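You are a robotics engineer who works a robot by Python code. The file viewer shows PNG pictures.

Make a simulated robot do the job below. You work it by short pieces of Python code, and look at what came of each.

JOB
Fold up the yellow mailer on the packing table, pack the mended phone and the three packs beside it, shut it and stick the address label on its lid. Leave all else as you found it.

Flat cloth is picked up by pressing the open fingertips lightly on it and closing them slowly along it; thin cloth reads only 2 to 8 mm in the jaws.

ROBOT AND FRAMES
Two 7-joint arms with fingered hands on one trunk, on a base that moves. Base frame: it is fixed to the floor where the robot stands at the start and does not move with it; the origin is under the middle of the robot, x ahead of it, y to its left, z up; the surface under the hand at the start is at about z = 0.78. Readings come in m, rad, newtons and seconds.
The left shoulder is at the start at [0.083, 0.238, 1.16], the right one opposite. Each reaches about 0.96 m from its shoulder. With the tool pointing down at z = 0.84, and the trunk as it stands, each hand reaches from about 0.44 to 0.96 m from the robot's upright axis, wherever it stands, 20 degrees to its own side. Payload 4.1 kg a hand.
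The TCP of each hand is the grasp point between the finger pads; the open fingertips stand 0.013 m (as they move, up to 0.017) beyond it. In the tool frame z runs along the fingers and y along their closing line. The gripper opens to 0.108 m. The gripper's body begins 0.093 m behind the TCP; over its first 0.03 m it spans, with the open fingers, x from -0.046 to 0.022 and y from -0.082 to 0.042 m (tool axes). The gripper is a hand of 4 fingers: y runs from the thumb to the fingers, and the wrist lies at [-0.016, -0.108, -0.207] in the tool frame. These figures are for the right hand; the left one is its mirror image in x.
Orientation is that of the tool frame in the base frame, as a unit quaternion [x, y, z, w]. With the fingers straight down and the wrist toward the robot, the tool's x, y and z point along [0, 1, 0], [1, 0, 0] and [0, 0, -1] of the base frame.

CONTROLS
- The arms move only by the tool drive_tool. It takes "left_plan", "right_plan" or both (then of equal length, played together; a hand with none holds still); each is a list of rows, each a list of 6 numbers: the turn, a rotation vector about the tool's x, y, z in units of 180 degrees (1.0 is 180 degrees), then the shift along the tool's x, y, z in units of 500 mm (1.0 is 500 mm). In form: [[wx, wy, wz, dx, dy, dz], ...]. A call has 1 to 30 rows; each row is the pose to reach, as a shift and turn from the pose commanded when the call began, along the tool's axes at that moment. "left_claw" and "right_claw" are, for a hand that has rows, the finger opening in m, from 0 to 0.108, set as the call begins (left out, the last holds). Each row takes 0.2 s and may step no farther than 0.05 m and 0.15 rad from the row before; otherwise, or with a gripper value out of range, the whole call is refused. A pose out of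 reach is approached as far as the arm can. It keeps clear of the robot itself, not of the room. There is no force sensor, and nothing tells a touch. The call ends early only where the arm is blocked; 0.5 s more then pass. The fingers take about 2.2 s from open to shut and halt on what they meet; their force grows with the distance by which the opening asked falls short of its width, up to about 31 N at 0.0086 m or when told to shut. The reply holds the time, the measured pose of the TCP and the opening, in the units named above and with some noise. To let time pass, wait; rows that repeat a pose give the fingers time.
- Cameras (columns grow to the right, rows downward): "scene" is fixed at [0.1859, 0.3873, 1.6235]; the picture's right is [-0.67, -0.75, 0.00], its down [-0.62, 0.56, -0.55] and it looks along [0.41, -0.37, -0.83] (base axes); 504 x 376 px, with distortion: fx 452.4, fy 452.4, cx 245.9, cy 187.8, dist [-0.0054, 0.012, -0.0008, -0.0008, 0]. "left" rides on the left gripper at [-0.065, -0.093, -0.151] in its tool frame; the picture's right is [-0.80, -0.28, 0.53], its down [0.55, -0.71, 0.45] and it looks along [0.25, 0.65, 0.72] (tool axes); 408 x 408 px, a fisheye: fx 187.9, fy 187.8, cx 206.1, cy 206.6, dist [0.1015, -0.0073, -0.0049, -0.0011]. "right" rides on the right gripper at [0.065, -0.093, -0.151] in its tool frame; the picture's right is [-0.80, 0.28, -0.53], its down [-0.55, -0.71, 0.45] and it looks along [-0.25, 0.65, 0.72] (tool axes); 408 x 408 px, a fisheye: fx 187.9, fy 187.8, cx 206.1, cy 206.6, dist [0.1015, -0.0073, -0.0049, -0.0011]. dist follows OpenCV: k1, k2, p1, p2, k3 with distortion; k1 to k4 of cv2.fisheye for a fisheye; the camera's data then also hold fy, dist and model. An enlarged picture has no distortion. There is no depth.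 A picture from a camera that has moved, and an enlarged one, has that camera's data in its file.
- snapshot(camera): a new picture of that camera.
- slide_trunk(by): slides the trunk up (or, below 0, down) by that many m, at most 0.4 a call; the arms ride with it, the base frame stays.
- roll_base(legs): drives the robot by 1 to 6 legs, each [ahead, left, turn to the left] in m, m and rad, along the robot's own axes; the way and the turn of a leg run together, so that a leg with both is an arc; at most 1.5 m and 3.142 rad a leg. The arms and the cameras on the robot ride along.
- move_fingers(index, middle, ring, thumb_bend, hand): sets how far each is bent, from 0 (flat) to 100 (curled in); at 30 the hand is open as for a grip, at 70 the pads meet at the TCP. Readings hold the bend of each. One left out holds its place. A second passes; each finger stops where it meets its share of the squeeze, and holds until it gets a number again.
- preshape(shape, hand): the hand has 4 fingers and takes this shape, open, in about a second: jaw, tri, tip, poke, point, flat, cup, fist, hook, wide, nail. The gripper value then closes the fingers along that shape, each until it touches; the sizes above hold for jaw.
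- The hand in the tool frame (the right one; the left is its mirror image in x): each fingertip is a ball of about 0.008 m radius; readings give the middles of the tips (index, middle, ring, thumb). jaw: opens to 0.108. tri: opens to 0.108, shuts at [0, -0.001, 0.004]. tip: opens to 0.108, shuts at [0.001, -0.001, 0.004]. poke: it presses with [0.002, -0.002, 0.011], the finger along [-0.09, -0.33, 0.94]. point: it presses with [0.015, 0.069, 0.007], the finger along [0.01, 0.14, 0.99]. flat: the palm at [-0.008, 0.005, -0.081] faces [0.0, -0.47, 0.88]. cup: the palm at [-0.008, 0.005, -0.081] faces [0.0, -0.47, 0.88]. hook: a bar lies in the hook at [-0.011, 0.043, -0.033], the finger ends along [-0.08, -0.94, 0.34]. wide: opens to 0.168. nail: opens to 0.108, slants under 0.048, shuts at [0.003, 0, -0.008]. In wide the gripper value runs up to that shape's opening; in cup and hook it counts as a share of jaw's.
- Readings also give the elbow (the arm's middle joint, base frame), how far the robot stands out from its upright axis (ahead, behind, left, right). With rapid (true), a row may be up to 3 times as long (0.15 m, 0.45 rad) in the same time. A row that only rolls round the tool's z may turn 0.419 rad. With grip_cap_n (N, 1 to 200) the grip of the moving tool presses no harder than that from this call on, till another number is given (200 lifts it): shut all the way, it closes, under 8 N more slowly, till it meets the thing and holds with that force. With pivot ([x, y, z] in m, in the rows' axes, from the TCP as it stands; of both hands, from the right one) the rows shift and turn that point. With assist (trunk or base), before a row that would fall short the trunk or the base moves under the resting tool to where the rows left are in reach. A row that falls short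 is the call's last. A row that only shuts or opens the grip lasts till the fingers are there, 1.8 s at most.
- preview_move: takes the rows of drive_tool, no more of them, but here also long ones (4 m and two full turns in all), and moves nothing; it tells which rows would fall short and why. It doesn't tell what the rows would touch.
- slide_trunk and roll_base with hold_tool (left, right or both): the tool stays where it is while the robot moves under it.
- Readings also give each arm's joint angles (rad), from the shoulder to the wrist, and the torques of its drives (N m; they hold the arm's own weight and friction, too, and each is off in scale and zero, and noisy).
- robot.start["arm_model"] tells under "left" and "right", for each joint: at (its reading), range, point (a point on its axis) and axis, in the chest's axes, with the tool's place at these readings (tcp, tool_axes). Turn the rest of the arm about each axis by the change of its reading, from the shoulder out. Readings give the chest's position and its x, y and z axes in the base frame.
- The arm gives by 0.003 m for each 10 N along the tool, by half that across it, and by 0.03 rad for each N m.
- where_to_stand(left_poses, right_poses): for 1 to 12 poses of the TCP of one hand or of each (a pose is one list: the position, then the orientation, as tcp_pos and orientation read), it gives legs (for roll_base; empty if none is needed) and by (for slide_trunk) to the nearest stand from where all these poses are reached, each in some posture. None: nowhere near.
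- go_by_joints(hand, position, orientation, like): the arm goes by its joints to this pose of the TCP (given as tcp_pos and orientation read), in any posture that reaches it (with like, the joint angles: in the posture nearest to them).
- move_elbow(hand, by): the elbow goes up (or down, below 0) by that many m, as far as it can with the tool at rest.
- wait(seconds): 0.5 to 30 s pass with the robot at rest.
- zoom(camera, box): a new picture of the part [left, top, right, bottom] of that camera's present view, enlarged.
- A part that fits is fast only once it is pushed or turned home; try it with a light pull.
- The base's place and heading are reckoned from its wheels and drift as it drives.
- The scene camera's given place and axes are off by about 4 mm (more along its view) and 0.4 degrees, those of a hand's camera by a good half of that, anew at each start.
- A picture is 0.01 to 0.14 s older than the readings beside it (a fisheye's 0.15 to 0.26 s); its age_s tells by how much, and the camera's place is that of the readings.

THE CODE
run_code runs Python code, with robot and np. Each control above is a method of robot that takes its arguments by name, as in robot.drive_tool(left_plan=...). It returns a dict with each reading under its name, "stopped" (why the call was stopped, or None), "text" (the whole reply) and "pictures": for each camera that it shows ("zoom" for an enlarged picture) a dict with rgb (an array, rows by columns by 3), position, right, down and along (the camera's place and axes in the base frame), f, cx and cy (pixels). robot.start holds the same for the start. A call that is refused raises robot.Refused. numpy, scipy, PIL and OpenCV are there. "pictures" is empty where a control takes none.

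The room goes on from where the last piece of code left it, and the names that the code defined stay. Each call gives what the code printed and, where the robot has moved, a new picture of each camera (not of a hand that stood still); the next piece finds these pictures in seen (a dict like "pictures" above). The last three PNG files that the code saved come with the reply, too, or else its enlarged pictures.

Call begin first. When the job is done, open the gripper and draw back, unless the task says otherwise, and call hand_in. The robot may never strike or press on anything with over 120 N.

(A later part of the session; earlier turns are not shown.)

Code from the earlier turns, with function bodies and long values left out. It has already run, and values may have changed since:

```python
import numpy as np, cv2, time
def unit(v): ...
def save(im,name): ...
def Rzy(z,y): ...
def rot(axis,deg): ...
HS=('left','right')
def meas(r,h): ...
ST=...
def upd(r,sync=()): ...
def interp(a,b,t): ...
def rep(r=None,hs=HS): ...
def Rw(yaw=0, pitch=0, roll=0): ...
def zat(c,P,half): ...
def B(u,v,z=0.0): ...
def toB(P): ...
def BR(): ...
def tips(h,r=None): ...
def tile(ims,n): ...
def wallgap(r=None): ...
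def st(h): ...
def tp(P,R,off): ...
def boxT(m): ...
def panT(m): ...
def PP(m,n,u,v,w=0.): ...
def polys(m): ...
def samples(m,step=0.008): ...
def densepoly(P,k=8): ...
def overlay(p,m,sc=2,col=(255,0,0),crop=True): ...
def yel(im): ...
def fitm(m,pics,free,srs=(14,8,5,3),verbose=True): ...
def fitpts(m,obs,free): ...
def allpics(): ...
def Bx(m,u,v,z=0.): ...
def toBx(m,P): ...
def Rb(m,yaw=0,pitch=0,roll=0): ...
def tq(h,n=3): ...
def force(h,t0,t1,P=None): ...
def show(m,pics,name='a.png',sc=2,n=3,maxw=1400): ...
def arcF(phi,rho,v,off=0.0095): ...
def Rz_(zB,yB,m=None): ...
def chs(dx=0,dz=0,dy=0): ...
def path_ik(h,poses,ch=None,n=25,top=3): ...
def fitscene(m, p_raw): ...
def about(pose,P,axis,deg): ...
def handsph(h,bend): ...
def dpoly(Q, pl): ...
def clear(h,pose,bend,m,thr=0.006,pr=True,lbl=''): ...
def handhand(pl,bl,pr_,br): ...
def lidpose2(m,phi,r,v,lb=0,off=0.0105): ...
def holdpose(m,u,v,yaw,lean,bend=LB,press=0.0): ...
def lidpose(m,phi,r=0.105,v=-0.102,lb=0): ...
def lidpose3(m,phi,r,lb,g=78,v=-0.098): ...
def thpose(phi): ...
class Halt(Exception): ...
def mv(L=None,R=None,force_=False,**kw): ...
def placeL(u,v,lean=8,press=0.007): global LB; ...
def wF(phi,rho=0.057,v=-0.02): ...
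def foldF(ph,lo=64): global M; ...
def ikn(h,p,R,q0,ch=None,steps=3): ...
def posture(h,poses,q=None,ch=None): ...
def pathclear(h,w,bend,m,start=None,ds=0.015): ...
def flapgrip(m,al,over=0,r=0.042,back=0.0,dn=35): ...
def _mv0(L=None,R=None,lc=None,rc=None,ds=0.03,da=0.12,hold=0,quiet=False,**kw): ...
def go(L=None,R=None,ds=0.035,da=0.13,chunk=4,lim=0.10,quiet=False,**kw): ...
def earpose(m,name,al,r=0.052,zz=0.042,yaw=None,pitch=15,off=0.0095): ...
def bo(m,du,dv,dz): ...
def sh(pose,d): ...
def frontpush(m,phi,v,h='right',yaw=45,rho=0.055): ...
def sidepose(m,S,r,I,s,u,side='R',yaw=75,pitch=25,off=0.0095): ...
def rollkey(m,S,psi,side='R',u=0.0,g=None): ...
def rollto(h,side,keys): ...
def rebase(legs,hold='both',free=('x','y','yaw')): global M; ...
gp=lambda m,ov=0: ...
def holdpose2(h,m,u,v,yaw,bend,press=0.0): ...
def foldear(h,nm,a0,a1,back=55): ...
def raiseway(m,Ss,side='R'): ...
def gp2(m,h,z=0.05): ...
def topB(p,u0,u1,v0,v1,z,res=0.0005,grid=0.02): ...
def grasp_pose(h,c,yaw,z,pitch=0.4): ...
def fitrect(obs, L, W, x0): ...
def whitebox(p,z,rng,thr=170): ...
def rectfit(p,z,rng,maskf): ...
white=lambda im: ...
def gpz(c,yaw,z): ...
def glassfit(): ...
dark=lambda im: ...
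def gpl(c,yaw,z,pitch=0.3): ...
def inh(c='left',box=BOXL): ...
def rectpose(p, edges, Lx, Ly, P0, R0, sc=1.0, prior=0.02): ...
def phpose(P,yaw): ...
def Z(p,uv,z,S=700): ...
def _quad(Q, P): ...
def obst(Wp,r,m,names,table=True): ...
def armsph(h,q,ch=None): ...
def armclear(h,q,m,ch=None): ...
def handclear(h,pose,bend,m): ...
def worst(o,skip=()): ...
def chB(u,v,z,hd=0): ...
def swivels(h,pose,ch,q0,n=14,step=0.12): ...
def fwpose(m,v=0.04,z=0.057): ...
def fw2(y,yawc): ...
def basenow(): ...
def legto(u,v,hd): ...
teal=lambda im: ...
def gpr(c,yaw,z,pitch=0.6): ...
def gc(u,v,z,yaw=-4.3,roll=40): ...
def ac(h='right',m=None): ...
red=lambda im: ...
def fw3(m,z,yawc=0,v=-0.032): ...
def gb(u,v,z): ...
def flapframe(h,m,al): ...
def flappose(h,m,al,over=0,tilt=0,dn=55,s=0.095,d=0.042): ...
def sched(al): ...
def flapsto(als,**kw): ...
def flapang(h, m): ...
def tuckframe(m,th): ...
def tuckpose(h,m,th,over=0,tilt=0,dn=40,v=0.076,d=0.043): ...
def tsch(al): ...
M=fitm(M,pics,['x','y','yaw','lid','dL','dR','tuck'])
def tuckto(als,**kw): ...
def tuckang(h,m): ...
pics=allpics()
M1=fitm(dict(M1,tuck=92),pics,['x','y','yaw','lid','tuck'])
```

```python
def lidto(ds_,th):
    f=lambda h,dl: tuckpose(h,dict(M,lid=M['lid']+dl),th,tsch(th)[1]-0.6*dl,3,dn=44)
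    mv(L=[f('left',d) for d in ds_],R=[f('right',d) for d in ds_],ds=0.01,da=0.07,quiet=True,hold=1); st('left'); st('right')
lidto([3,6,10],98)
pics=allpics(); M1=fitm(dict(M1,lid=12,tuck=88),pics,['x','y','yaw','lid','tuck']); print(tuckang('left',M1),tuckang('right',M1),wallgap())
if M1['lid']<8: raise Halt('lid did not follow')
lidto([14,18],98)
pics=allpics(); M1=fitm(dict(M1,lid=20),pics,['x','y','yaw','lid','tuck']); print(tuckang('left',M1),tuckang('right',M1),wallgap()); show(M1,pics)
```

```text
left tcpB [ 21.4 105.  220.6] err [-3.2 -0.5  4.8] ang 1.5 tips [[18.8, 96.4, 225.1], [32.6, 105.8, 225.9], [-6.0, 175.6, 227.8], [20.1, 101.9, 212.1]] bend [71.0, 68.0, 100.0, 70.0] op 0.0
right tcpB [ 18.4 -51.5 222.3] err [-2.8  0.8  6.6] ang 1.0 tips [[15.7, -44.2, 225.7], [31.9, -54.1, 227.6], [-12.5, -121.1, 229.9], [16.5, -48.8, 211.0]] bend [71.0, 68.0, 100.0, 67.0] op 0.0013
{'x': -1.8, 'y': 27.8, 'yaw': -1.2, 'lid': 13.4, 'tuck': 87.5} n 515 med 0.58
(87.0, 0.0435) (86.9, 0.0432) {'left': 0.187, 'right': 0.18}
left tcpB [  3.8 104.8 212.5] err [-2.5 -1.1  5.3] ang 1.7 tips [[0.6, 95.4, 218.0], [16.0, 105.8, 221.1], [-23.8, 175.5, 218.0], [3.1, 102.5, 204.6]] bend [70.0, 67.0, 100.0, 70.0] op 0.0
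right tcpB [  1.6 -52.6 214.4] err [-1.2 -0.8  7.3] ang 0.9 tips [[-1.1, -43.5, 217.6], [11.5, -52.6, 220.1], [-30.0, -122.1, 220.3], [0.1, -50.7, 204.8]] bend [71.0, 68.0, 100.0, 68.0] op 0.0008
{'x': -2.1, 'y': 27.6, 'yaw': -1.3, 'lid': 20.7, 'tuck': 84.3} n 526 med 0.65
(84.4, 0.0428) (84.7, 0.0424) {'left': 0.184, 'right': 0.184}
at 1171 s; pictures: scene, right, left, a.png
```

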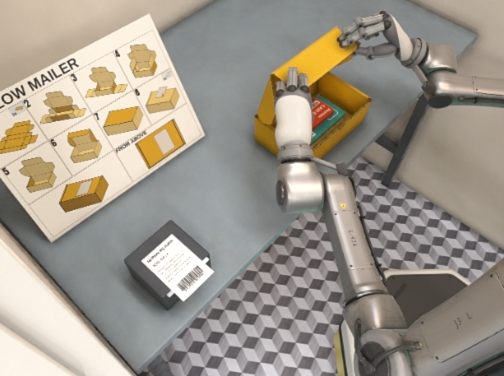

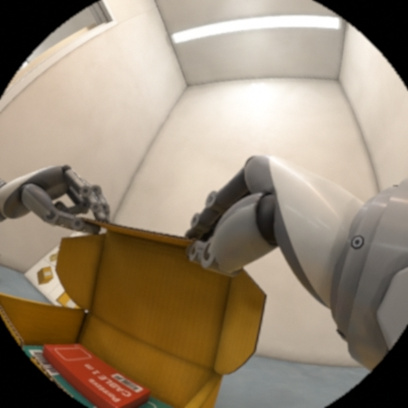

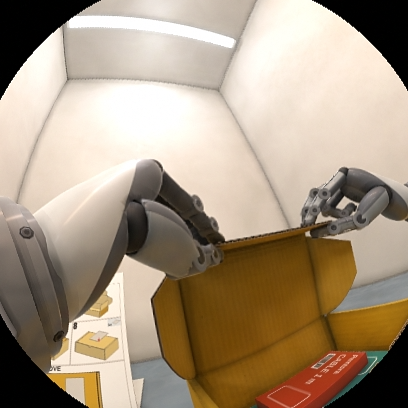

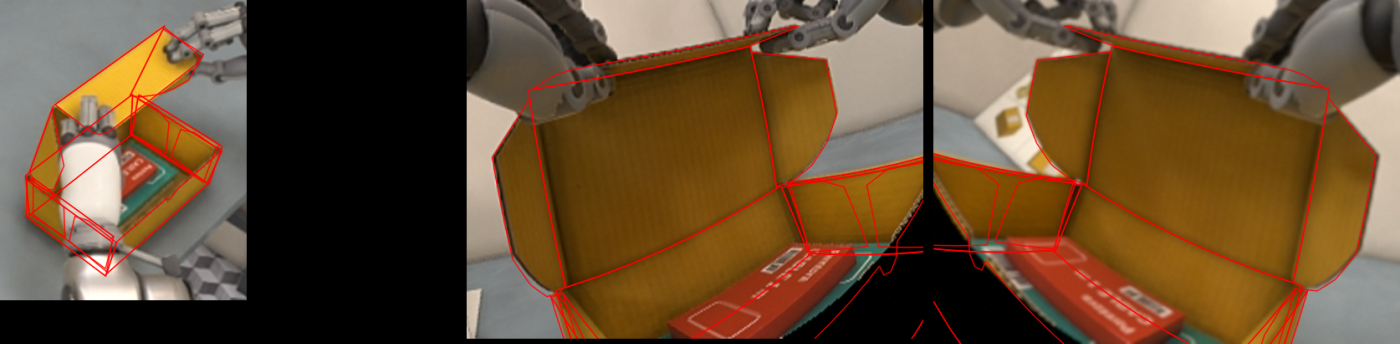

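```python
lidto([14,10],85)
lidto([7,5],62)
mv(lc=0.036,rc=0.036,hold=4,quiet=True)
G={h:ST.cmd[h] for h in HS}
out=lambda h:sh(G[h],-G[h][1][:,2]*0.03+BR()[:,1]*(0.045 if h=='left' else -0.045))
mv(L=out('left'),R=out('right'),ds=0.015,quiet=True)
go(L=(B(-0.01,0.27,0.21),Rw(-25,15,-25)),R=(B(-0.01,-0.215,0.21),Rw(25,15,25)),chunk=2)
pics=allpics(); M=fitm(dict(M1,lid=4,tuck=57),pics,['x','y','yaw','lid','dL','dR','tuck']); show(M,pics); Mc=dict(M,z=0,pitch=0,roll=0)
```

```text
left tcpB [ 21.8 104.1 229.9] err [-2.1 -1.3  4.2] ang 1.0 tips [[19.2, 94.4, 233.6], [36.6, 108.0, 232.2], [-4.4, 174.9, 239.9], [18.5, 101.7, 220.4]] bend [71.0, 70.0, 100.0, 70.0] op 0.0
right tcpB [ 20.3 -51.  230.3] err [-0.1  1.3  4.8] ang 0.8 tips [[18.0, -41.9, 233.8], [32.3, -53.7, 232.0], [-9.8, -120.7, 240.3], [17.6, -49.1, 221.0]] bend [71.0, 70.0, 100.0, 68.0] op 0.0008
left tcpB [ 41.9 104.1 248.5] err [-0.3 -0.9  2.2] ang 0.5 tips [[41.6, 95.1, 254.1], [53.7, 108.5, 246.4], [18.0, 174.7, 263.9], [37.4, 100.8, 239.7]] bend [71.0, 71.0, 100.0, 70.0] op 0.0
right tcpB [ 38.9 -51.4 247.9] err [0.1 1.3 1.7] ang 0.2 tips [[38.1, -41.5, 252.8], [49.4, -55.8, 245.7], [10.9, -121.0, 263.1], [34.5, -49.5, 239.2]] bend [70.0, 71.0, 100.0, 68.0] op 0.0
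Traceback (most recent call last):
  File "code193", line 7, in <module>
    go(L=(B(-0.01,0.27,0.21),Rw(-25,15,-25)),R=(B(-0.01,-0.215,0.21),Rw(25,15,25)),chunk=2)
    ~~^^^^^^^^^^^^^^^^^^^^^^^^^^^^^^^^^^^^^^^^^^^^^^^^^^^^^^^^^^^^^^^^^^^^^^^^^^^^^^^^^^^^^
Halt: posture right {'err': 0.0, 'mg': 0.46, 'j': 4, 'q4max': 2.06, 'q4min': 2.01, 'wr': 0.54, 'gap': 0.05, 'qend': [0.12, 0.83, -0.53, 2.06, 0.47, -0.16, 0.71]}
at 1178 s; pictures: scene, right, left
```

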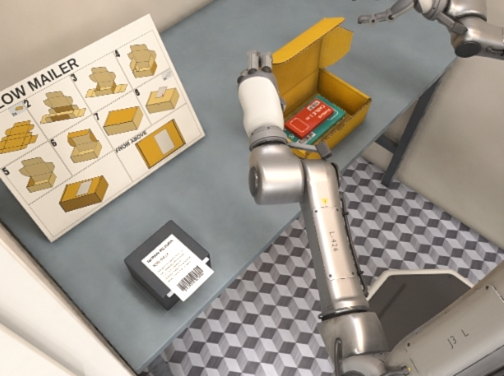

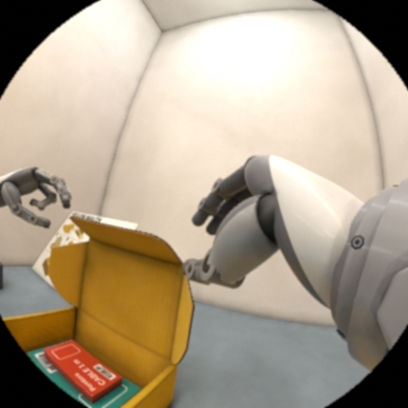

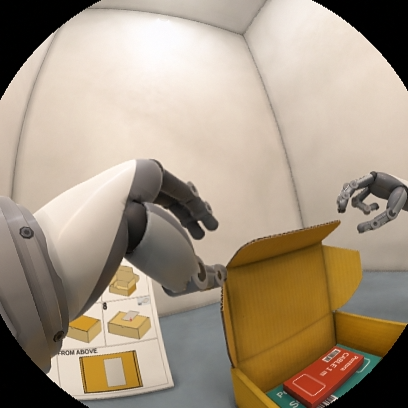

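```python
print(wallgap())
upd(robot.move_elbow(hand='right',by=-0.04)); upd(robot.move_elbow(hand='left',by=-0.03)); print(wallgap()); rep()
pics=allpics(); M=fitm(dict(M1,lid=4,tuck=57),pics,['x','y','yaw','lid','dL','dR','tuck']); Mc=dict(M,z=0,pitch=0,roll=0)
zl=zat('left',PP(M,'lid',.2,.107),75); zr=zat('right',PP(M,'lid',.2,-.107),75)
save(tile([overlay(zl,M,1.7,crop=False),overlay(zr,M,1.7,crop=False)],2),'a.png')
```

```text
{'left': 0.127, 'right': 0.119}
{'left': 0.124, 'right': 0.192}
left p [ 0.6303 -0.0817  1.0388] err_mm [-3.4 -1.3  0.1] ang 0.5 open 0.0359 q [ 0.08  0.63 -0.49  2.    0.45  0.03  0.53] elb [0.13 0.19 1.  ]
right p [ 0.6549 -0.3703  1.0389] err_mm [0.7 0.2 0.3] ang 0.3 open 0.0371 q [ 0.    0.35 -0.16  2.12  1.19 -0.4  -0.32] elb [ 0.17 -0.63  0.95]
{'x': -2.0, 'y': 29.1, 'yaw': -1.8, 'lid': 7.0, 'dL': 62.0, 'dR': 53.4, 'tuck': 59.8} n 505 med 0.44
at 1181 s; pictures: scene, a.png
```

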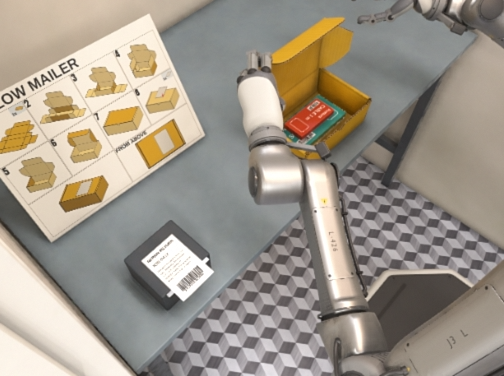

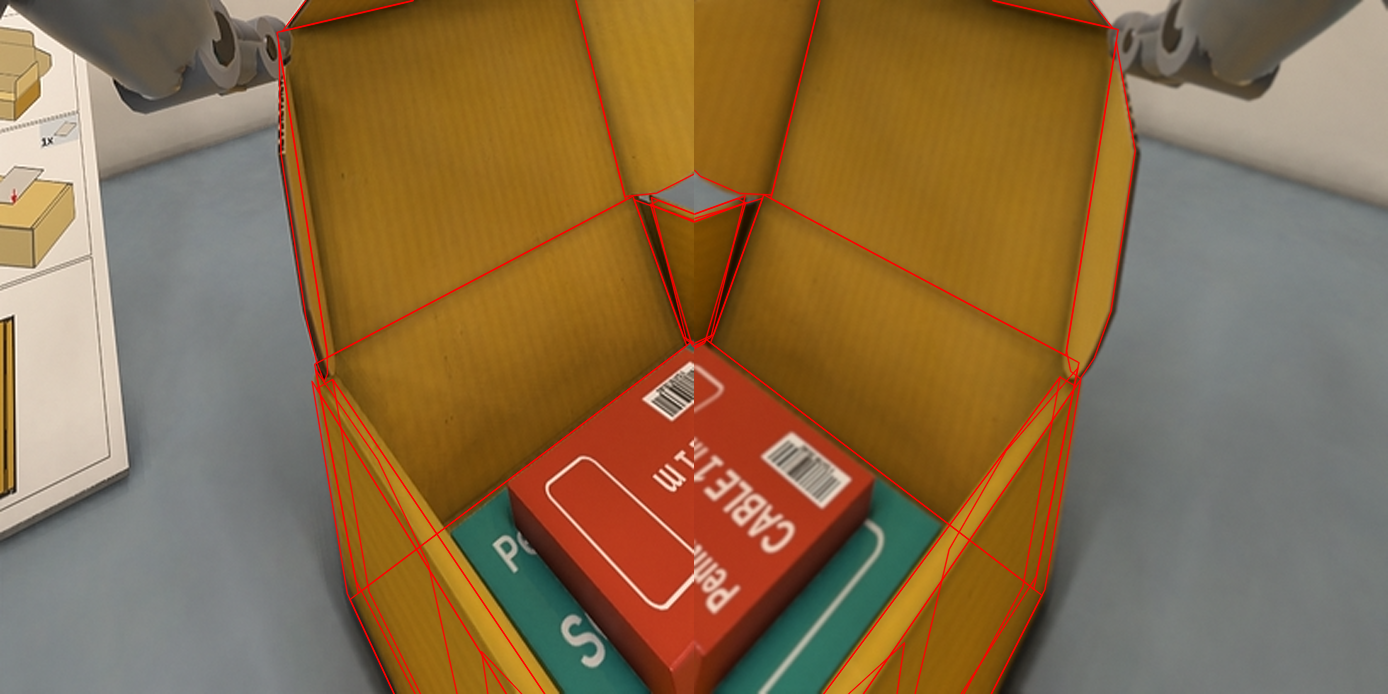

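```python
src='''
def lidframe(m):
    R,t=panT(m)['lid']; return R@np.array([0.15,0,0])+t,R[:,0],R[:,2],R[:,1]   # hinge, e_s, e_n(inner), e_v
def toLid(m,P):
    O,es,en,ev=lidframe(m); return (np.array(P)-O)@np.c_[es,en,ev]
def pose3(h,m,gap=0,lift=0,roll=0,T=(0.106,0.029),Fm=(0.1525,0.0),vf=0.068):
    sg=1 if h=='left' else -1; O,es,en,ev=lidframe(m)
    Pt=O+es*T[0]+en*T[1]+ev*sg*0.1165; Pf=O+es*Fm[0]+en*Fm[1]+ev*sg*vf
    y=unit(Pf-Pt); z=-sg*ev; R=Rzy(z-y*(z@y),y); R=rot(y,-sg*roll+1e-9)@R
    p,R=tp(Pt,R,[0.003*sg,-np.linalg.norm(Pf-Pt)/2,0.003])
    return (p+ev*sg*gap+es*lift,R),np.linalg.norm(Pf-Pt)-0.0135
'''
open('h17.py','w').write(src); exec(src)
p,op=pose3('right',M); print('opening',op)
b3=[47,47,95,47]
for roll in (0,15,30):
  print('roll',roll)
  for psi in (0,40,65):
    mm=dict(Mc,lid=7+psi,dL=92,dR=92,tuck=66); p,_=pose3('right',mm,roll=roll)
    print('  ',psi,toB(p[0]+p[1]@np.array([-.016,-.108,-.207])).round(3),clear('right',p,b3,mm,thr=0.01,pr=False))
  print('  approach',clear('right',pose3('right',Mc,gap=0.034,lift=0.01,roll=roll)[0],b3,Mc,thr=0.01,pr=False))
  for h in HS:
    W=[pose3(h,Mc,gap=0.05,lift=0.012,roll=roll)[0]]+[pose3(h,dict(Mc,lid=7+a),roll=roll)[0] for a in range(0,70,8)]
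    print('  ',posture(h,[interp(ST.cmd[h],W[0],t) for t in np.linspace(0.1,1,10)]+W))
```

```text
opening 0.05968128175975056
roll 0
   0 [ 0.098 -0.295  0.25 ] {'lid:iT': 9, 'lid:mT': -1, 'tuck:iT': 1, 'tuck:mT': -1, 'dR:tT': 2}
   40 [-0.019 -0.292  0.227] {'lid:iT': 9, 'lid:mT': -1, 'tuck:iT': 1, 'tuck:mT': -1, 'dR:tT': 2}
   65 [-0.074 -0.29   0.176] {'lid:iT': 9, 'lid:mT': -1, 'tuck:iT': 1, 'tuck:mT': -1, 'eFR:tT': 9, 'dR:tT': 2, 'SR:tT': 7, 'rR:tT': 7, 'IR:tT': 8}
  approach {'lid:mT': 7, 'tuck:iT': 8, 'tuck:mT': 7, 'dR:tT': 9}
   {'err': 0.0001, 'mg': 0.57, 'j': 4, 'q4max': 1.94, 'q4min': 0.88, 'wr': 0.56, 'gap': 0.04, 'qend': [0.65, 0.9, -1.37, 1.46, 0.01, 0.87, 0.2]}
   {'err': 0.0002, 'mg': 0.46, 'j': 4, 'q4max': 2.06, 'q4min': 1.12, 'wr': 0.55, 'gap': 0.11, 'qend': [0.19, 0.44, -0.19, 1.7, 1.9, -1.24, -1.88]}
roll 15
   0 [ 0.14  -0.289  0.216] {'lid:iT': 10, 'lid:mT': -2, 'tuck:iT': 3, 'tuck:mT': -2, 'dR:tT': 2}
   40 [ 0.035 -0.285  0.228] {'lid:iT': 10, 'lid:mT': -2, 'tuck:iT': 3, 'tuck:mT': -2, 'dR:tT': 2}
   65 [-0.025 -0.284  0.199] {'lid:iT': 10, 'lid:mT': -2, 'tuck:iT': 3, 'tuck:mT': -2, 'eFR:tT': 9, 'dR:tT': 2, 'SR:tT': 7, 'rR:tT': 7, 'IR:tT': 8}
  approach {'lid:mT': 6, 'tuck:iT': 10, 'tuck:mT': 6, 'dR:tT': 9}
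   {'err': 0.0103, 'mg': 0.03, 'j': 3, 'q4max': 1.93, 'q4min': 0.1, 'wr': 0.57, 'gap': 0.04, 'qend': [1.07, 0.87, -1.96, 1.42, 0.36, 1.02, 0.17]}
   {'err': 0.0002, 'mg': 0.26, 'j': 6, 'q4max': 2.04, 'q4min': 0.51, 'wr': 0.56, 'gap': 0.11, 'qend': [0.4, 0.63, -0.46, 1.58, 2.11, -1.22, -1.79]}
roll 30
   0 [ 0.174 -0.272  0.176] {'lid:mT': -4, 'tuck:iT': 5, 'tuck:mT': -4, 'dR:tT': 2}
   40 [ 0.087 -0.269  0.219] {'lid:mT': -4, 'tuck:iT': 5, 'tuck:mT': -4, 'dR:tT': 2}
   65 [ 0.026 -0.267  0.213] {'lid:mT': -4, 'tuck:iT': 5, 'tuck:mT': -4, 'eFR:tT': 9, 'dR:tT': 2, 'SR:tT': 7, 'rR:tT': 7, 'IR:tT': 8}
  approach {'lid:mT': 5, 'tuck:mT': 5, 'dR:tT': 8}
   {'err': 0.0577, 'mg': 0.03, 'j': 3, 'q4max': 1.92, 'q4min': 0.38, 'wr': 0.57, 'gap': 0.04, 'qend': [1.14, 0.77, -2.02, 1.21, 0.22, 1.21, 0.47]}
   {'err': 0.0443, 'mg': 0.03, 'j': 6, 'q4max': 2.03, 'q4min': 0.25, 'wr': 0.56, 'gap': 0.12, 'qend': [0.6, 0.66, -0.64, 1.41, 2.22, -1.35, -1.71]}
at 1181 s; pictures: none, as the robot has not moved
```

```python
upd(robot.move_elbow(hand='left',by=-0.04))
WL=[(B(0.0,0.235,0.26),Rw(-20,30,-15)),(B(0.02,0.27,0.2),Rw(-15,10,-10))]; WR=[(B(0.0,-0.18,0.26),Rw(20,30,15)),(B(0.02,-0.215,0.2),Rw(15,10,10))]
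print(pathclear('left',WL,[56,56,95,56],Mc),pathclear('right',WR,[56,56,95,56],Mc))
go(L=WL,R=WR,chunk=2,lc=0.0597,rc=0.0597)
def rl(psi): return np.interp(psi,[0,65],[-18,5])
for psi in (0,30,65):
    mm=dict(Mc,lid=7+psi,dL=92,dR=92,tuck=66); p,_=pose3('right',mm,roll=rl(psi))
    print('  ',psi,toB(p[0]+p[1]@np.array([-.016,-.108,-.207])).round(3),clear('right',p,b3,mm,thr=0.01,pr=False))
for h in HS:
    W=[pose3(h,Mc,gap=0.055,lift=0.014,roll=-18)[0]]+[pose3(h,dict(Mc,lid=7+a),roll=rl(a))[0] for a in range(0,70,8)]
    print(pathclear(h,W[:1],b3,Mc),posture(h,[interp(ST.cmd[h],W[0],t) for t in np.linspace(0.1,1,10)]+W))
    print(ST.last[h+'_fingertips'],ST.last[h+'_bend'])
```

```text
(99, None) (38, 'dR:tT')
Traceback (most recent call last):
  File "code196", line 4, in <module>
    go(L=WL,R=WR,chunk=2,lc=0.0597,rc=0.0597)
    ~~^^^^^^^^^^^^^^^^^^^^^^^^^^^^^^^^^^^^^^^
Halt: posture left {'err': 0.0, 'mg': 0.34, 'j': 4, 'q4max': 2.18, 'q4min': 2.15, 'wr': 0.54, 'gap': 0.03, 'qend': [0.18, 0.96, -0.6, 2.18, 0.19, -0.43, 1.0]}
at 1184 s; pictures: scene, right, left
```

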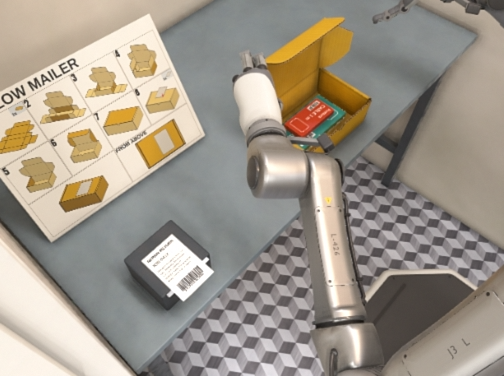

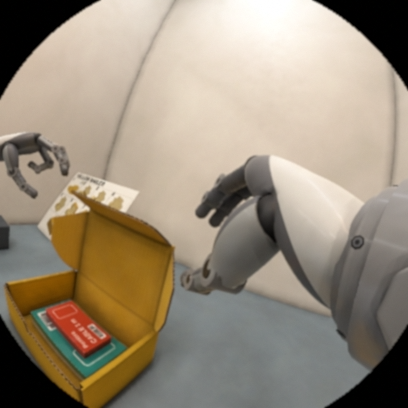

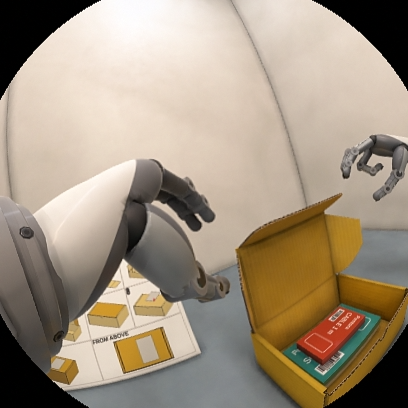

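```python
print(wallgap()); rep()
upd(robot.move_elbow(hand='left',by=-0.06)); print(wallgap()); rep(None,['left'])
go(L=WL[1],R=WR[1],chunk=2,lim=0.12)
def rl(psi): return np.interp(psi,[0,65],[-18,5])
for psi in (0,30,65):
    mm=dict(Mc,lid=7+psi,dL=92,dR=92,tuck=66); p,_=pose3('right',mm,roll=rl(psi))
    print('  ',psi,toB(p[0]+p[1]@np.array([-.016,-.108,-.207])).round(3),clear('right',p,b3,mm,thr=0.01,pr=False))
for h in HS:
    W=[pose3(h,Mc,gap=0.055,lift=0.014,roll=-18)[0]]+[pose3(h,dict(Mc,lid=7+a),roll=rl(a))[0] for a in range(0,70,8)]
    print(pathclear(h,W[:1],b3,Mc),posture(h,[interp(ST.cmd[h],W[0],t) for t in np.linspace(0.1,1,10)]+W))
    print(ST.last[h+'_fingertips'],ST.last[h+'_bend'])
```

```text
{'left': 0.1, 'right': 0.201}
left p [ 0.6201 -0.0578  1.0398] err_mm [-1.1 -1.7  0.6] ang 0.4 open 0.0587 q [ 0.07  0.7  -0.44  2.13  0.42 -0.27  0.6 ] elb [0.13 0.21 1.02]
right p [ 0.6466 -0.3944  1.0406] err_mm [-1.1  1.2  1.5] ang 0.2 open 0.0579 q [ 0.02  0.32 -0.09  2.21  0.86 -0.7  -0.05] elb [ 0.18 -0.62  0.95]
{'left': 0.197, 'right': 0.201}
left p [ 0.6205 -0.0583  1.0397] err_mm [-0.7 -2.2  0.5] ang 0.6 open 0.0589 q [ 0.02  0.38 -0.13  2.2   0.89 -0.64 -0.04] elb [0.12 0.11 0.96]
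left p [0.6208 0.0165 0.9797] err_mm [ 1.3 -0.3 -0.3] ang 0.3 open 0.0589 q [ 0.22  0.5  -0.19  2.14  0.56 -1.33  0.34] elb [0.2  0.15 0.99]
right p [ 0.6598 -0.4669  0.9817] err_mm [-1.1 -0.5  1.7] ang 0.3 open 0.058 q [ 0.23  0.46 -0.15  2.14  0.57 -1.37  0.29] elb [ 0.27 -0.65  0.99]
wallgap {'left': 0.163, 'right': 0.156}
   0 [ 0.04  -0.289  0.281] {'lid:iT': 7, 'lid:mT': 0, 'tuck:iT': -2, 'tuck:mT': 0, 'dR:tT': 2}
   30 [-0.019 -0.292  0.242] {'lid:iT': 8, 'lid:mT': 0, 'tuck:iT': 0, 'tuck:mT': 0, 'dR:tT': 2}
   65 [-0.058 -0.289  0.185] {'lid:iT': 9, 'lid:mT': -1, 'tuck:iT': 1, 'tuck:mT': -1, 'eFR:tT': 9, 'dR:tT': 2, 'SR:tT': 7, 'rR:tT': 7, 'IR:tT': 8}
(14, 'tuck:iT') {'err': 0.0, 'mg': 0.41, 'j': 4, 'q4max': 2.1, 'q4min': 1.45, 'wr': 0.59, 'gap': 0.2, 'qend': [0.25, 0.28, -0.01, 1.63, 1.75, -1.55, -1.79]}
[[-0.0089, 0.0375, 0.0041], [0.0097, 0.0369, 0.0038], [0.0267, -0.0084, -0.0604], [0.0038, -0.0384, 0.0035]] [48.0, 48.0, 95.0, 48.0]
(14, 'tuck:iT') {'err': 0.0, 'mg': 0.42, 'j': 4, 'q4max': 2.09, 'q4min': 1.53, 'wr': 0.59, 'gap': 0.18, 'qend': [0.2, 0.23, 0.02, 1.69, 1.7, -1.53, -1.76]}
[[0.0087, 0.037, 0.0037], [-0.0097, 0.0374, 0.0037], [-0.027, -0.0071, -0.0599], [-0.0043, -0.0384, 0.0028]] [48.0, 48.0, 95.0, 49.0]
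at 1188 s; pictures: scene, right, left
```

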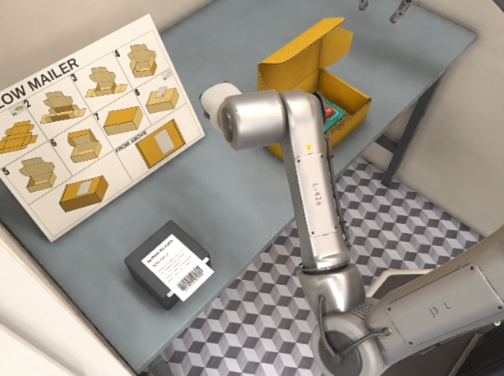

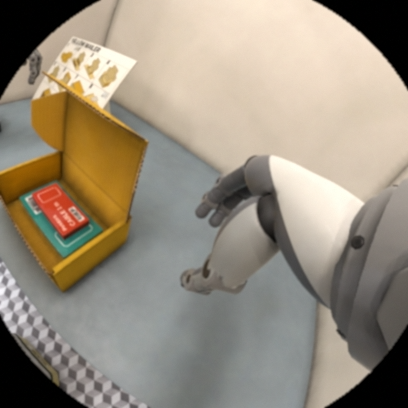

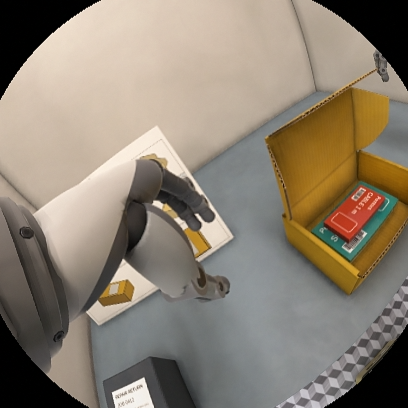

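```python
def pose3(h,m,gap=0,lift=0,roll=0,T=(0.106,0.029),Fm=(0.1525,0.0),vf=0.068):
    sg=1 if h=='left' else -1; O,es,en,ev=lidframe(m)
    Pt=O+es*T[0]+en*T[1]+ev*sg*0.1165; Pf=O+es*Fm[0]+en*Fm[1]+ev*sg*vf
    y=unit(Pf-Pt); z=-sg*ev; R=Rzy(z-y*(z@y),y); R=rot(y,-sg*roll+1e-9)@R
    p,R=tp(Pt,R,[0.004*sg,-0.0384,0.0032])
    return (p+ev*sg*gap+es*lift,R)
go(L=pose3('left',M,0.055,0.012,-18),R=pose3('right',M,0.055,0.012,-18),chunk=3,lim=0.12)
pics=allpics(); M=fitm(M,pics,['x','y','yaw','lid','dL','dR','tuck']); Mc=dict(M,z=0,pitch=0,roll=0); show(M,pics)
for h in HS: print(h,np.round(toLid(M,tips(h))*1000,1).tolist())
```

```text
left p [ 0.6763 -0.0759  1.0023] err_mm [ 0.8 -1.4 -1.9] ang 0.6 open 0.0589 q [ 0.52  0.47 -0.06  1.48  1.8  -1.34 -0.8 ] elb [0.31 0.14 1.04]
right p [ 0.6923 -0.3679  1.0041] err_mm [0.9 1.  0.1] ang 0.4 open 0.058 q [ 0.47  0.45 -0.02  1.56  1.74 -1.31 -0.73] elb [ 0.35 -0.64  1.02]
wallgap {'left': 0.187, 'right': 0.165}
{'x': -1.3, 'y': 29.2, 'yaw': -1.4, 'lid': 6.8, 'dL': 62.1, 'dR': 59.1, 'tuck': 60.0} n 997 med 0.71
left [[168.1, 10.7, 115.5], [162.0, -6.2, 120.2], [172.1, -9.1, 199.9], [115.7, 28.0, 169.1]]
right [[169.9, 11.9, -118.2], [164.2, -5.1, -122.3], [174.3, -6.8, -201.2], [118.0, 30.2, -171.3]]
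at 1191 s; pictures: scene, right, left, a.png
```

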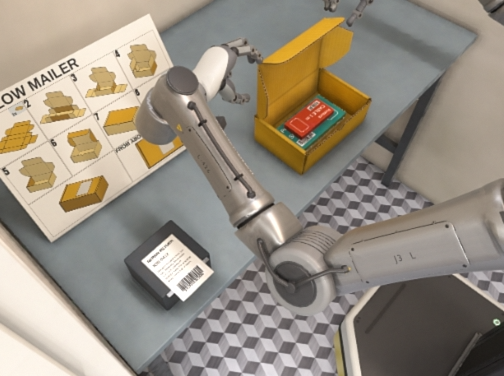

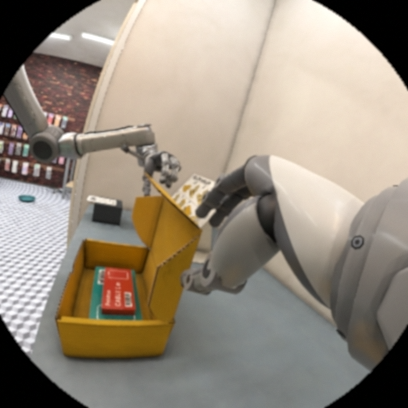

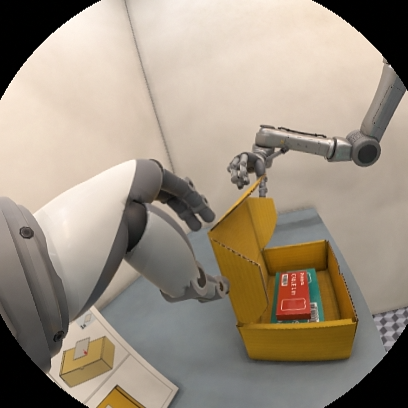

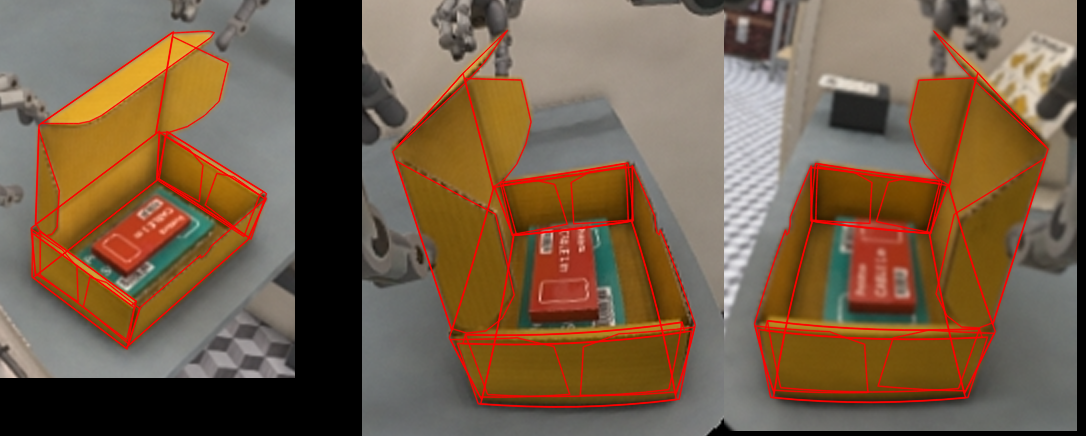

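```python
def p3(gl,gr,lift,psi=0,m=None,roll=None):
    mm=dict(m or M); mm['lid']=mm['lid']+psi; ro=rl(psi) if roll is None else roll
    return dict(L=pose3('left',mm,gl,lift,ro),R=pose3('right',mm,gr,lift,ro))
def look(m,free,**kw):
    pics=allpics(); m=fitm(dict(m,**kw),pics,free); show(m,pics)
    for h in HS: print(h,np.round(toLid(m,tips(h))*1000,1).tolist(),'err',np.round((meas(ST.last,h)[0]-ST.cmd[h][0])@BR()*1000,1))
    return m
mv(**p3(0.028,0.03,0.009),ds=0.012,quiet=True)
mv(**p3(-0.003,-0.003,0.006),ds=0.005,quiet=True,hold=1)
M1=look(M,['x','y','yaw','lid','dL','dR','tuck'],dL=88,dR=88)
```

```text
{'x': -0.8, 'y': 27.7, 'yaw': -1.5, 'lid': 5.5, 'dL': 79.8, 'dR': 96.5, 'tuck': 59.2} n 892 med 0.72
left [[163.0, 14.6, 59.8], [157.2, -2.4, 64.8], [167.6, -4.3, 144.4], [109.8, 31.8, 114.5]] err [ 0.7 -1.4 -0.6]
right [[163.2, 13.6, -58.8], [157.8, -3.6, -62.9], [168.5, -5.9, -141.6], [111.3, 30.4, -112.5]] err [ 1.2 -0.3 -0.2]
at 1195 s; pictures: scene, right, left, a.png
```

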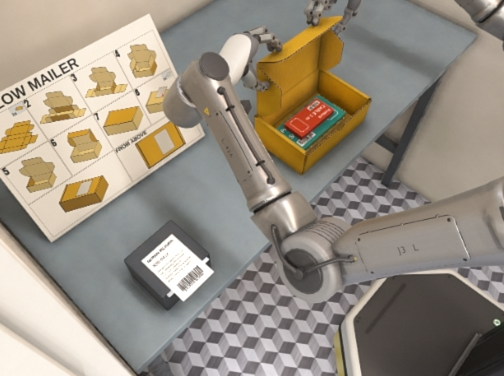

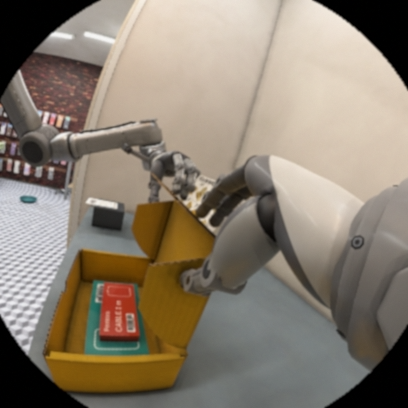

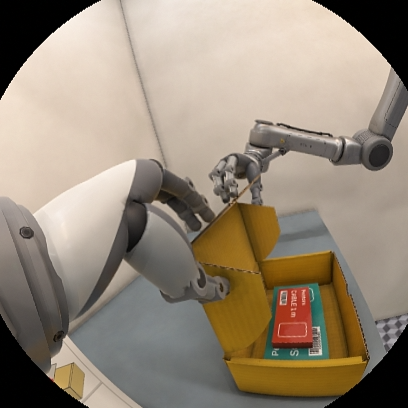

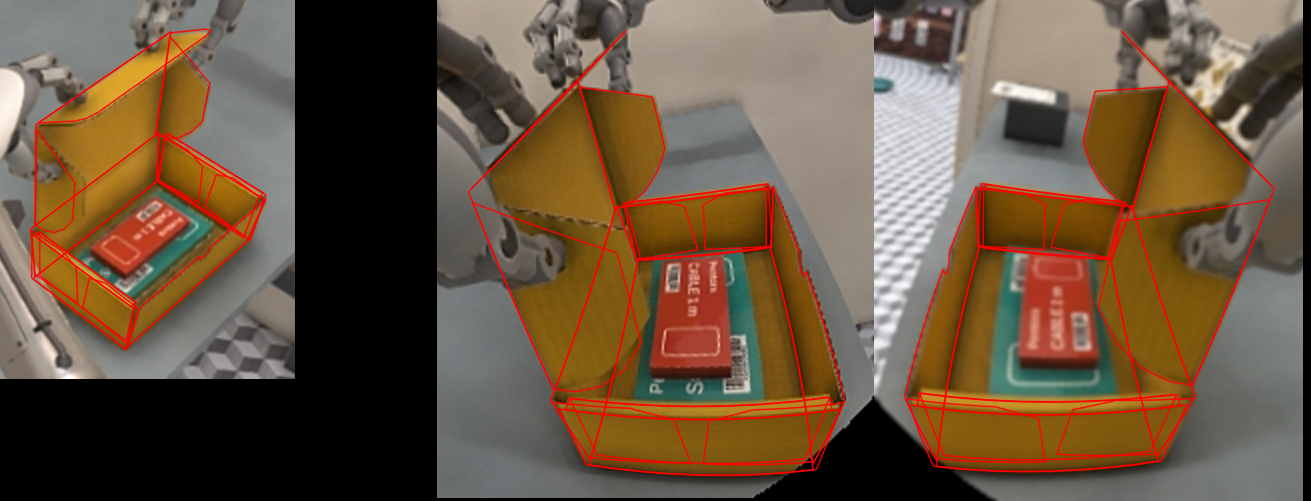

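```python
M1=look(M1,['x','y','yaw','lid','dL','dR','tuck'],dL=95)
mv(**p3(-0.0045,-0.003,-0.003),ds=0.003,quiet=True,hold=1)
def arc(psis,gl,gr,lift,m=None):
    P=[p3(gl,gr,lift,a,m) for a in psis]; mv(L=[p['L'] for p in P],R=[p['R'] for p in P],ds=0.008,da=0.06,quiet=True,hold=1)
arc([5,10,15],-0.0045,-0.003,-0.003)
M1=look(M1,['x','y','yaw','lid','tuck'],lid=20,tuck=63)
zl=zat('left',PP(M1,'dL',.17,.13),50); zr=zat('right',PP(M1,'dR',.17,-.13),50)
save(tile([overlay(zl,M1,1.6,crop=False),overlay(zr,M1,1.6,crop=False)],2),'b.png')
```

```text
{'x': -0.8, 'y': 27.7, 'yaw': -1.5, 'lid': 5.5, 'dL': 80.1, 'dR': 96.4, 'tuck': 59.2} n 894 med 0.73
left [[163.0, 14.5, 59.8], [157.2, -2.5, 64.8], [167.6, -4.3, 144.5], [109.8, 31.8, 114.6]] err [ 0.7 -1.4 -0.6]
right [[163.2, 13.5, -58.8], [157.8, -3.6, -62.8], [168.5, -6.0, -141.6], [111.4, 30.3, -112.5]] err [ 1.2 -0.3 -0.2]
{'x': -2.0, 'y': 27.7, 'yaw': -1.5, 'lid': 20.7, 'tuck': 70.9} n 864 med 0.69
left [[158.4, 12.7, 59.7], [152.2, -3.3, 62.5], [162.8, -13.8, 146.0], [106.2, 29.2, 112.0]] err [ 0.1 -1.   2.9]
right [[158.6, 11.8, -58.9], [151.7, -4.8, -59.5], [158.3, -12.9, -140.4], [105.9, 28.6, -111.9]] err [0.5 0.7 3. ]
at 1198 s; pictures: scene, right, left, a.png, b.png
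```

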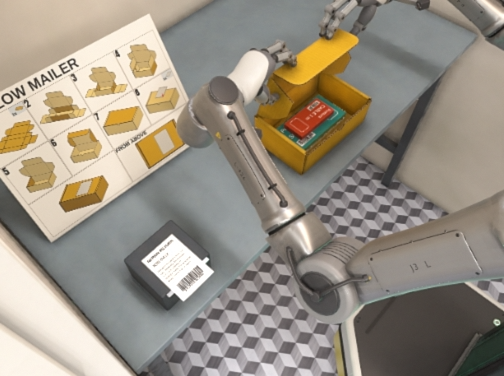

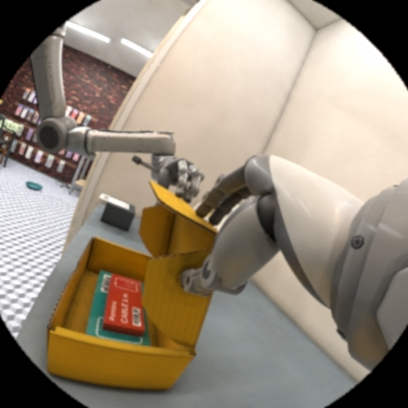

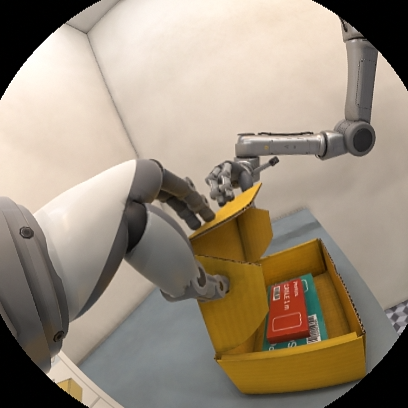

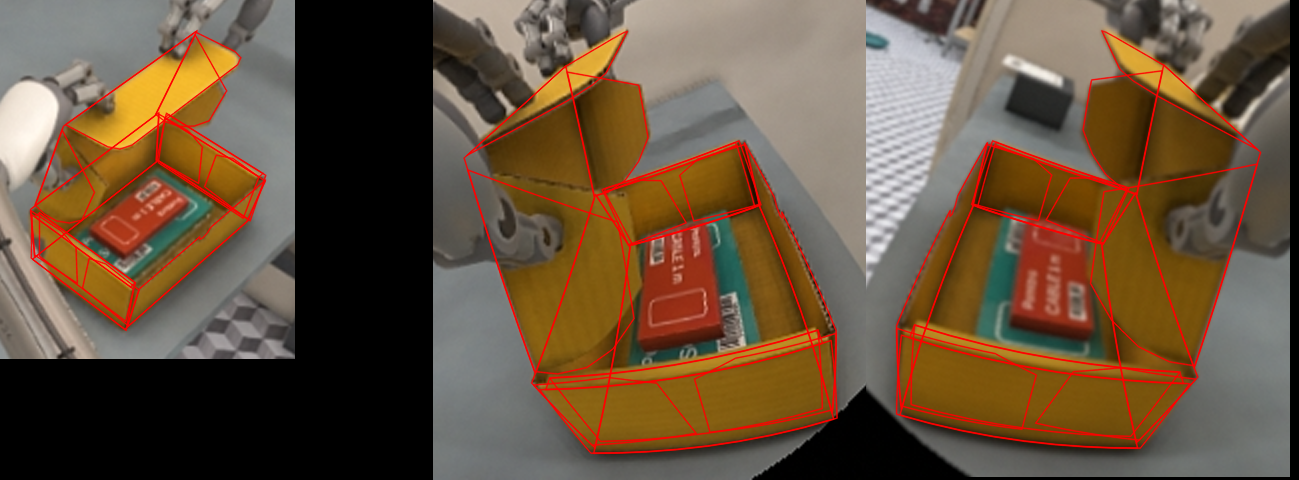

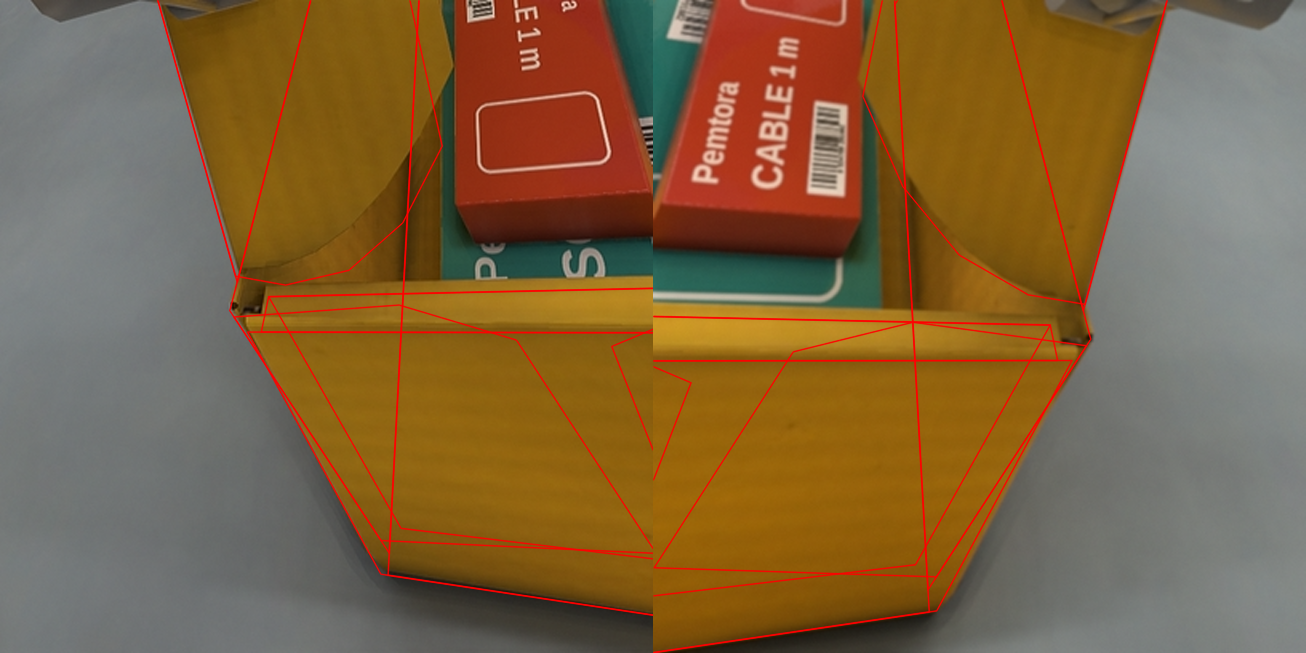

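```python
arc([20,25,30,35],-0.0035,-0.003,-0.002)
M1=look(M1,['x','y','yaw','lid','tuck'],lid=40,dL=98,dR=97)
zl=zat('left',PP(M1,'dL',.19,.13),60); zr=zat('right',PP(M1,'dR',.19,-.13),60)
save(tile([cv2.resize(z['rgb'],(600,600)) for z in (zl,zr)],2),'b.png'); print(wallgap())
```

```text
{'x': -2.4, 'y': 27.6, 'yaw': -1.8, 'lid': 40.8, 'tuck': 68.0} n 903 med 0.78
left [[160.6, 13.5, 62.0], [152.2, -3.7, 63.3], [156.5, -18.0, 144.5], [105.8, 30.6, 112.9]] err [-1.7 -1.   2.3]
right [[161.1, 10.6, -60.2], [153.1, -5.5, -60.5], [154.9, -20.9, -139.1], [106.3, 27.7, -111.4]] err [-1.2  0.7  4.1]
{'left': 0.214, 'right': 0.196}
at 1201 s; pictures: scene, right, left, a.png, b.png
```

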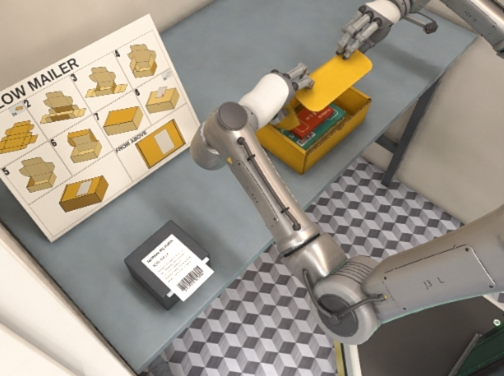

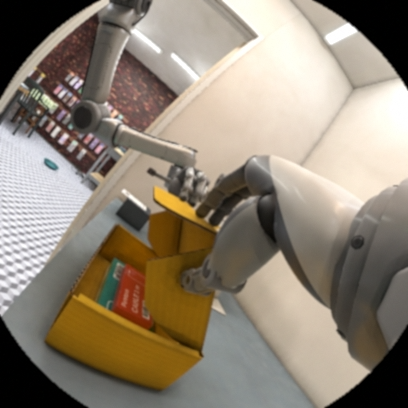

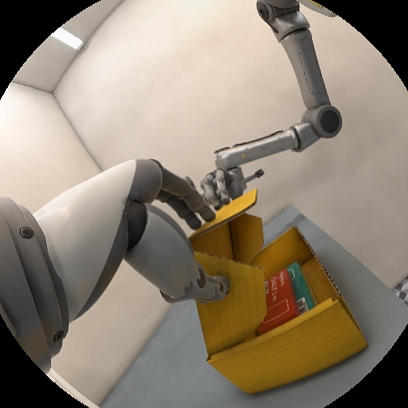

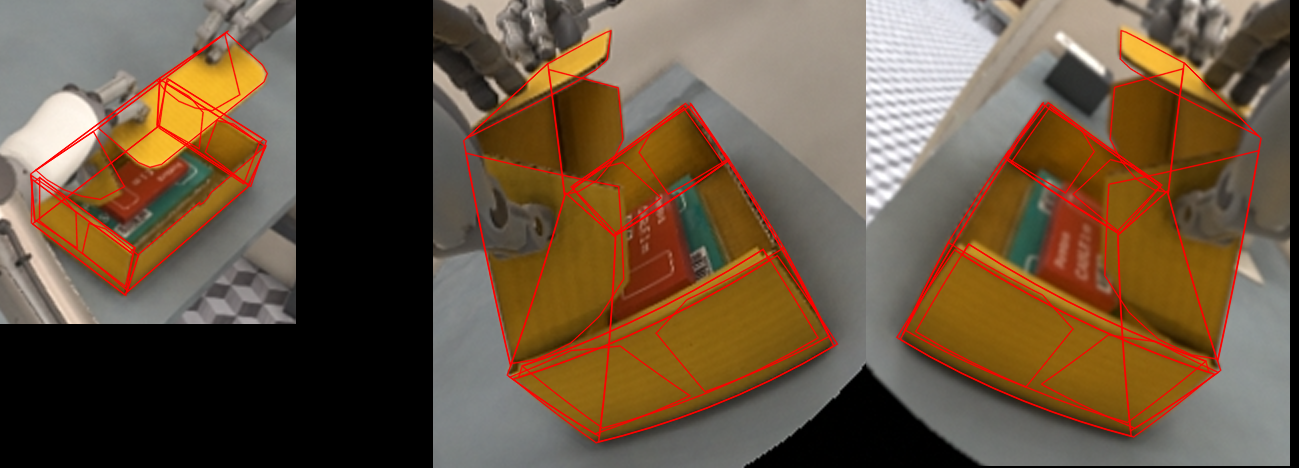

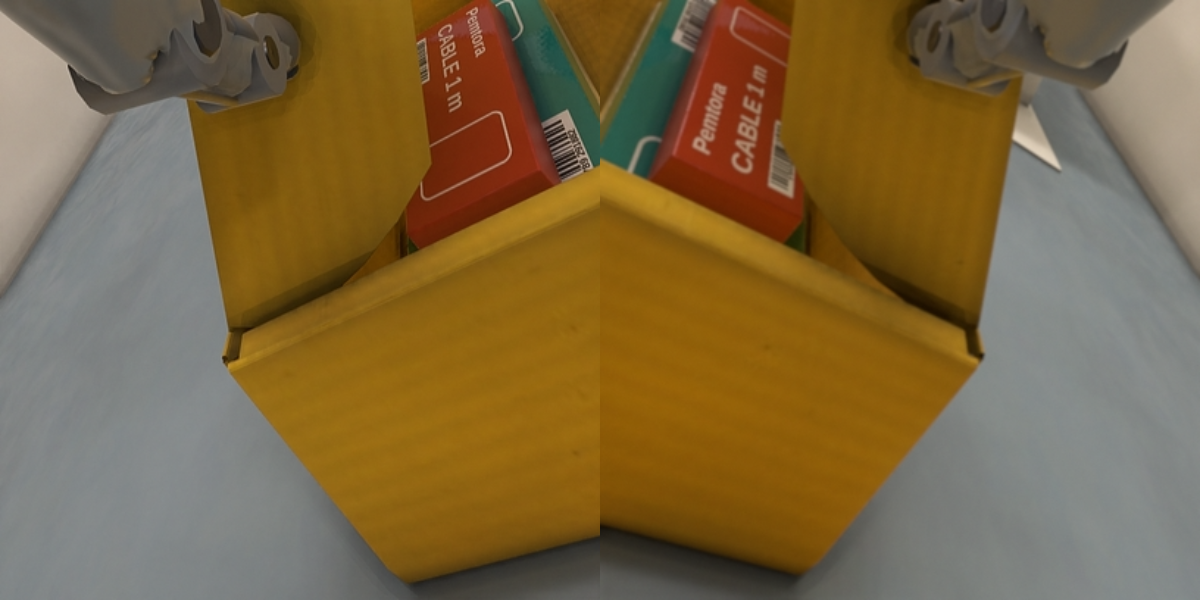

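```python
arc([40,45,50,55],-0.002,-0.002,-0.002)
arc([58,62],0.003,0.003,-0.002)
M1=look(M1,['x','y','yaw','lid','tuck'],lid=67,dL=91,dR=91); print(wallgap())
```

```text
{'x': -0.4, 'y': 27.7, 'yaw': -1.5, 'lid': 68.3, 'tuck': 60.3} n 800 med 0.65
left [[161.6, 10.6, 69.0], [151.3, -3.7, 66.9], [145.6, -26.7, 144.7], [105.7, 30.6, 119.1]] err [-0.1 -1.7  0.6]
right [[160.5, 10.5, -68.1], [149.3, -5.1, -66.8], [145.5, -27.2, -142.9], [105.9, 28.4, -116.6]] err [-0.2  0.6  1. ]
{'left': 0.215, 'right': 0.198}
at 1205 s; pictures: scene, right, left, a.png
```

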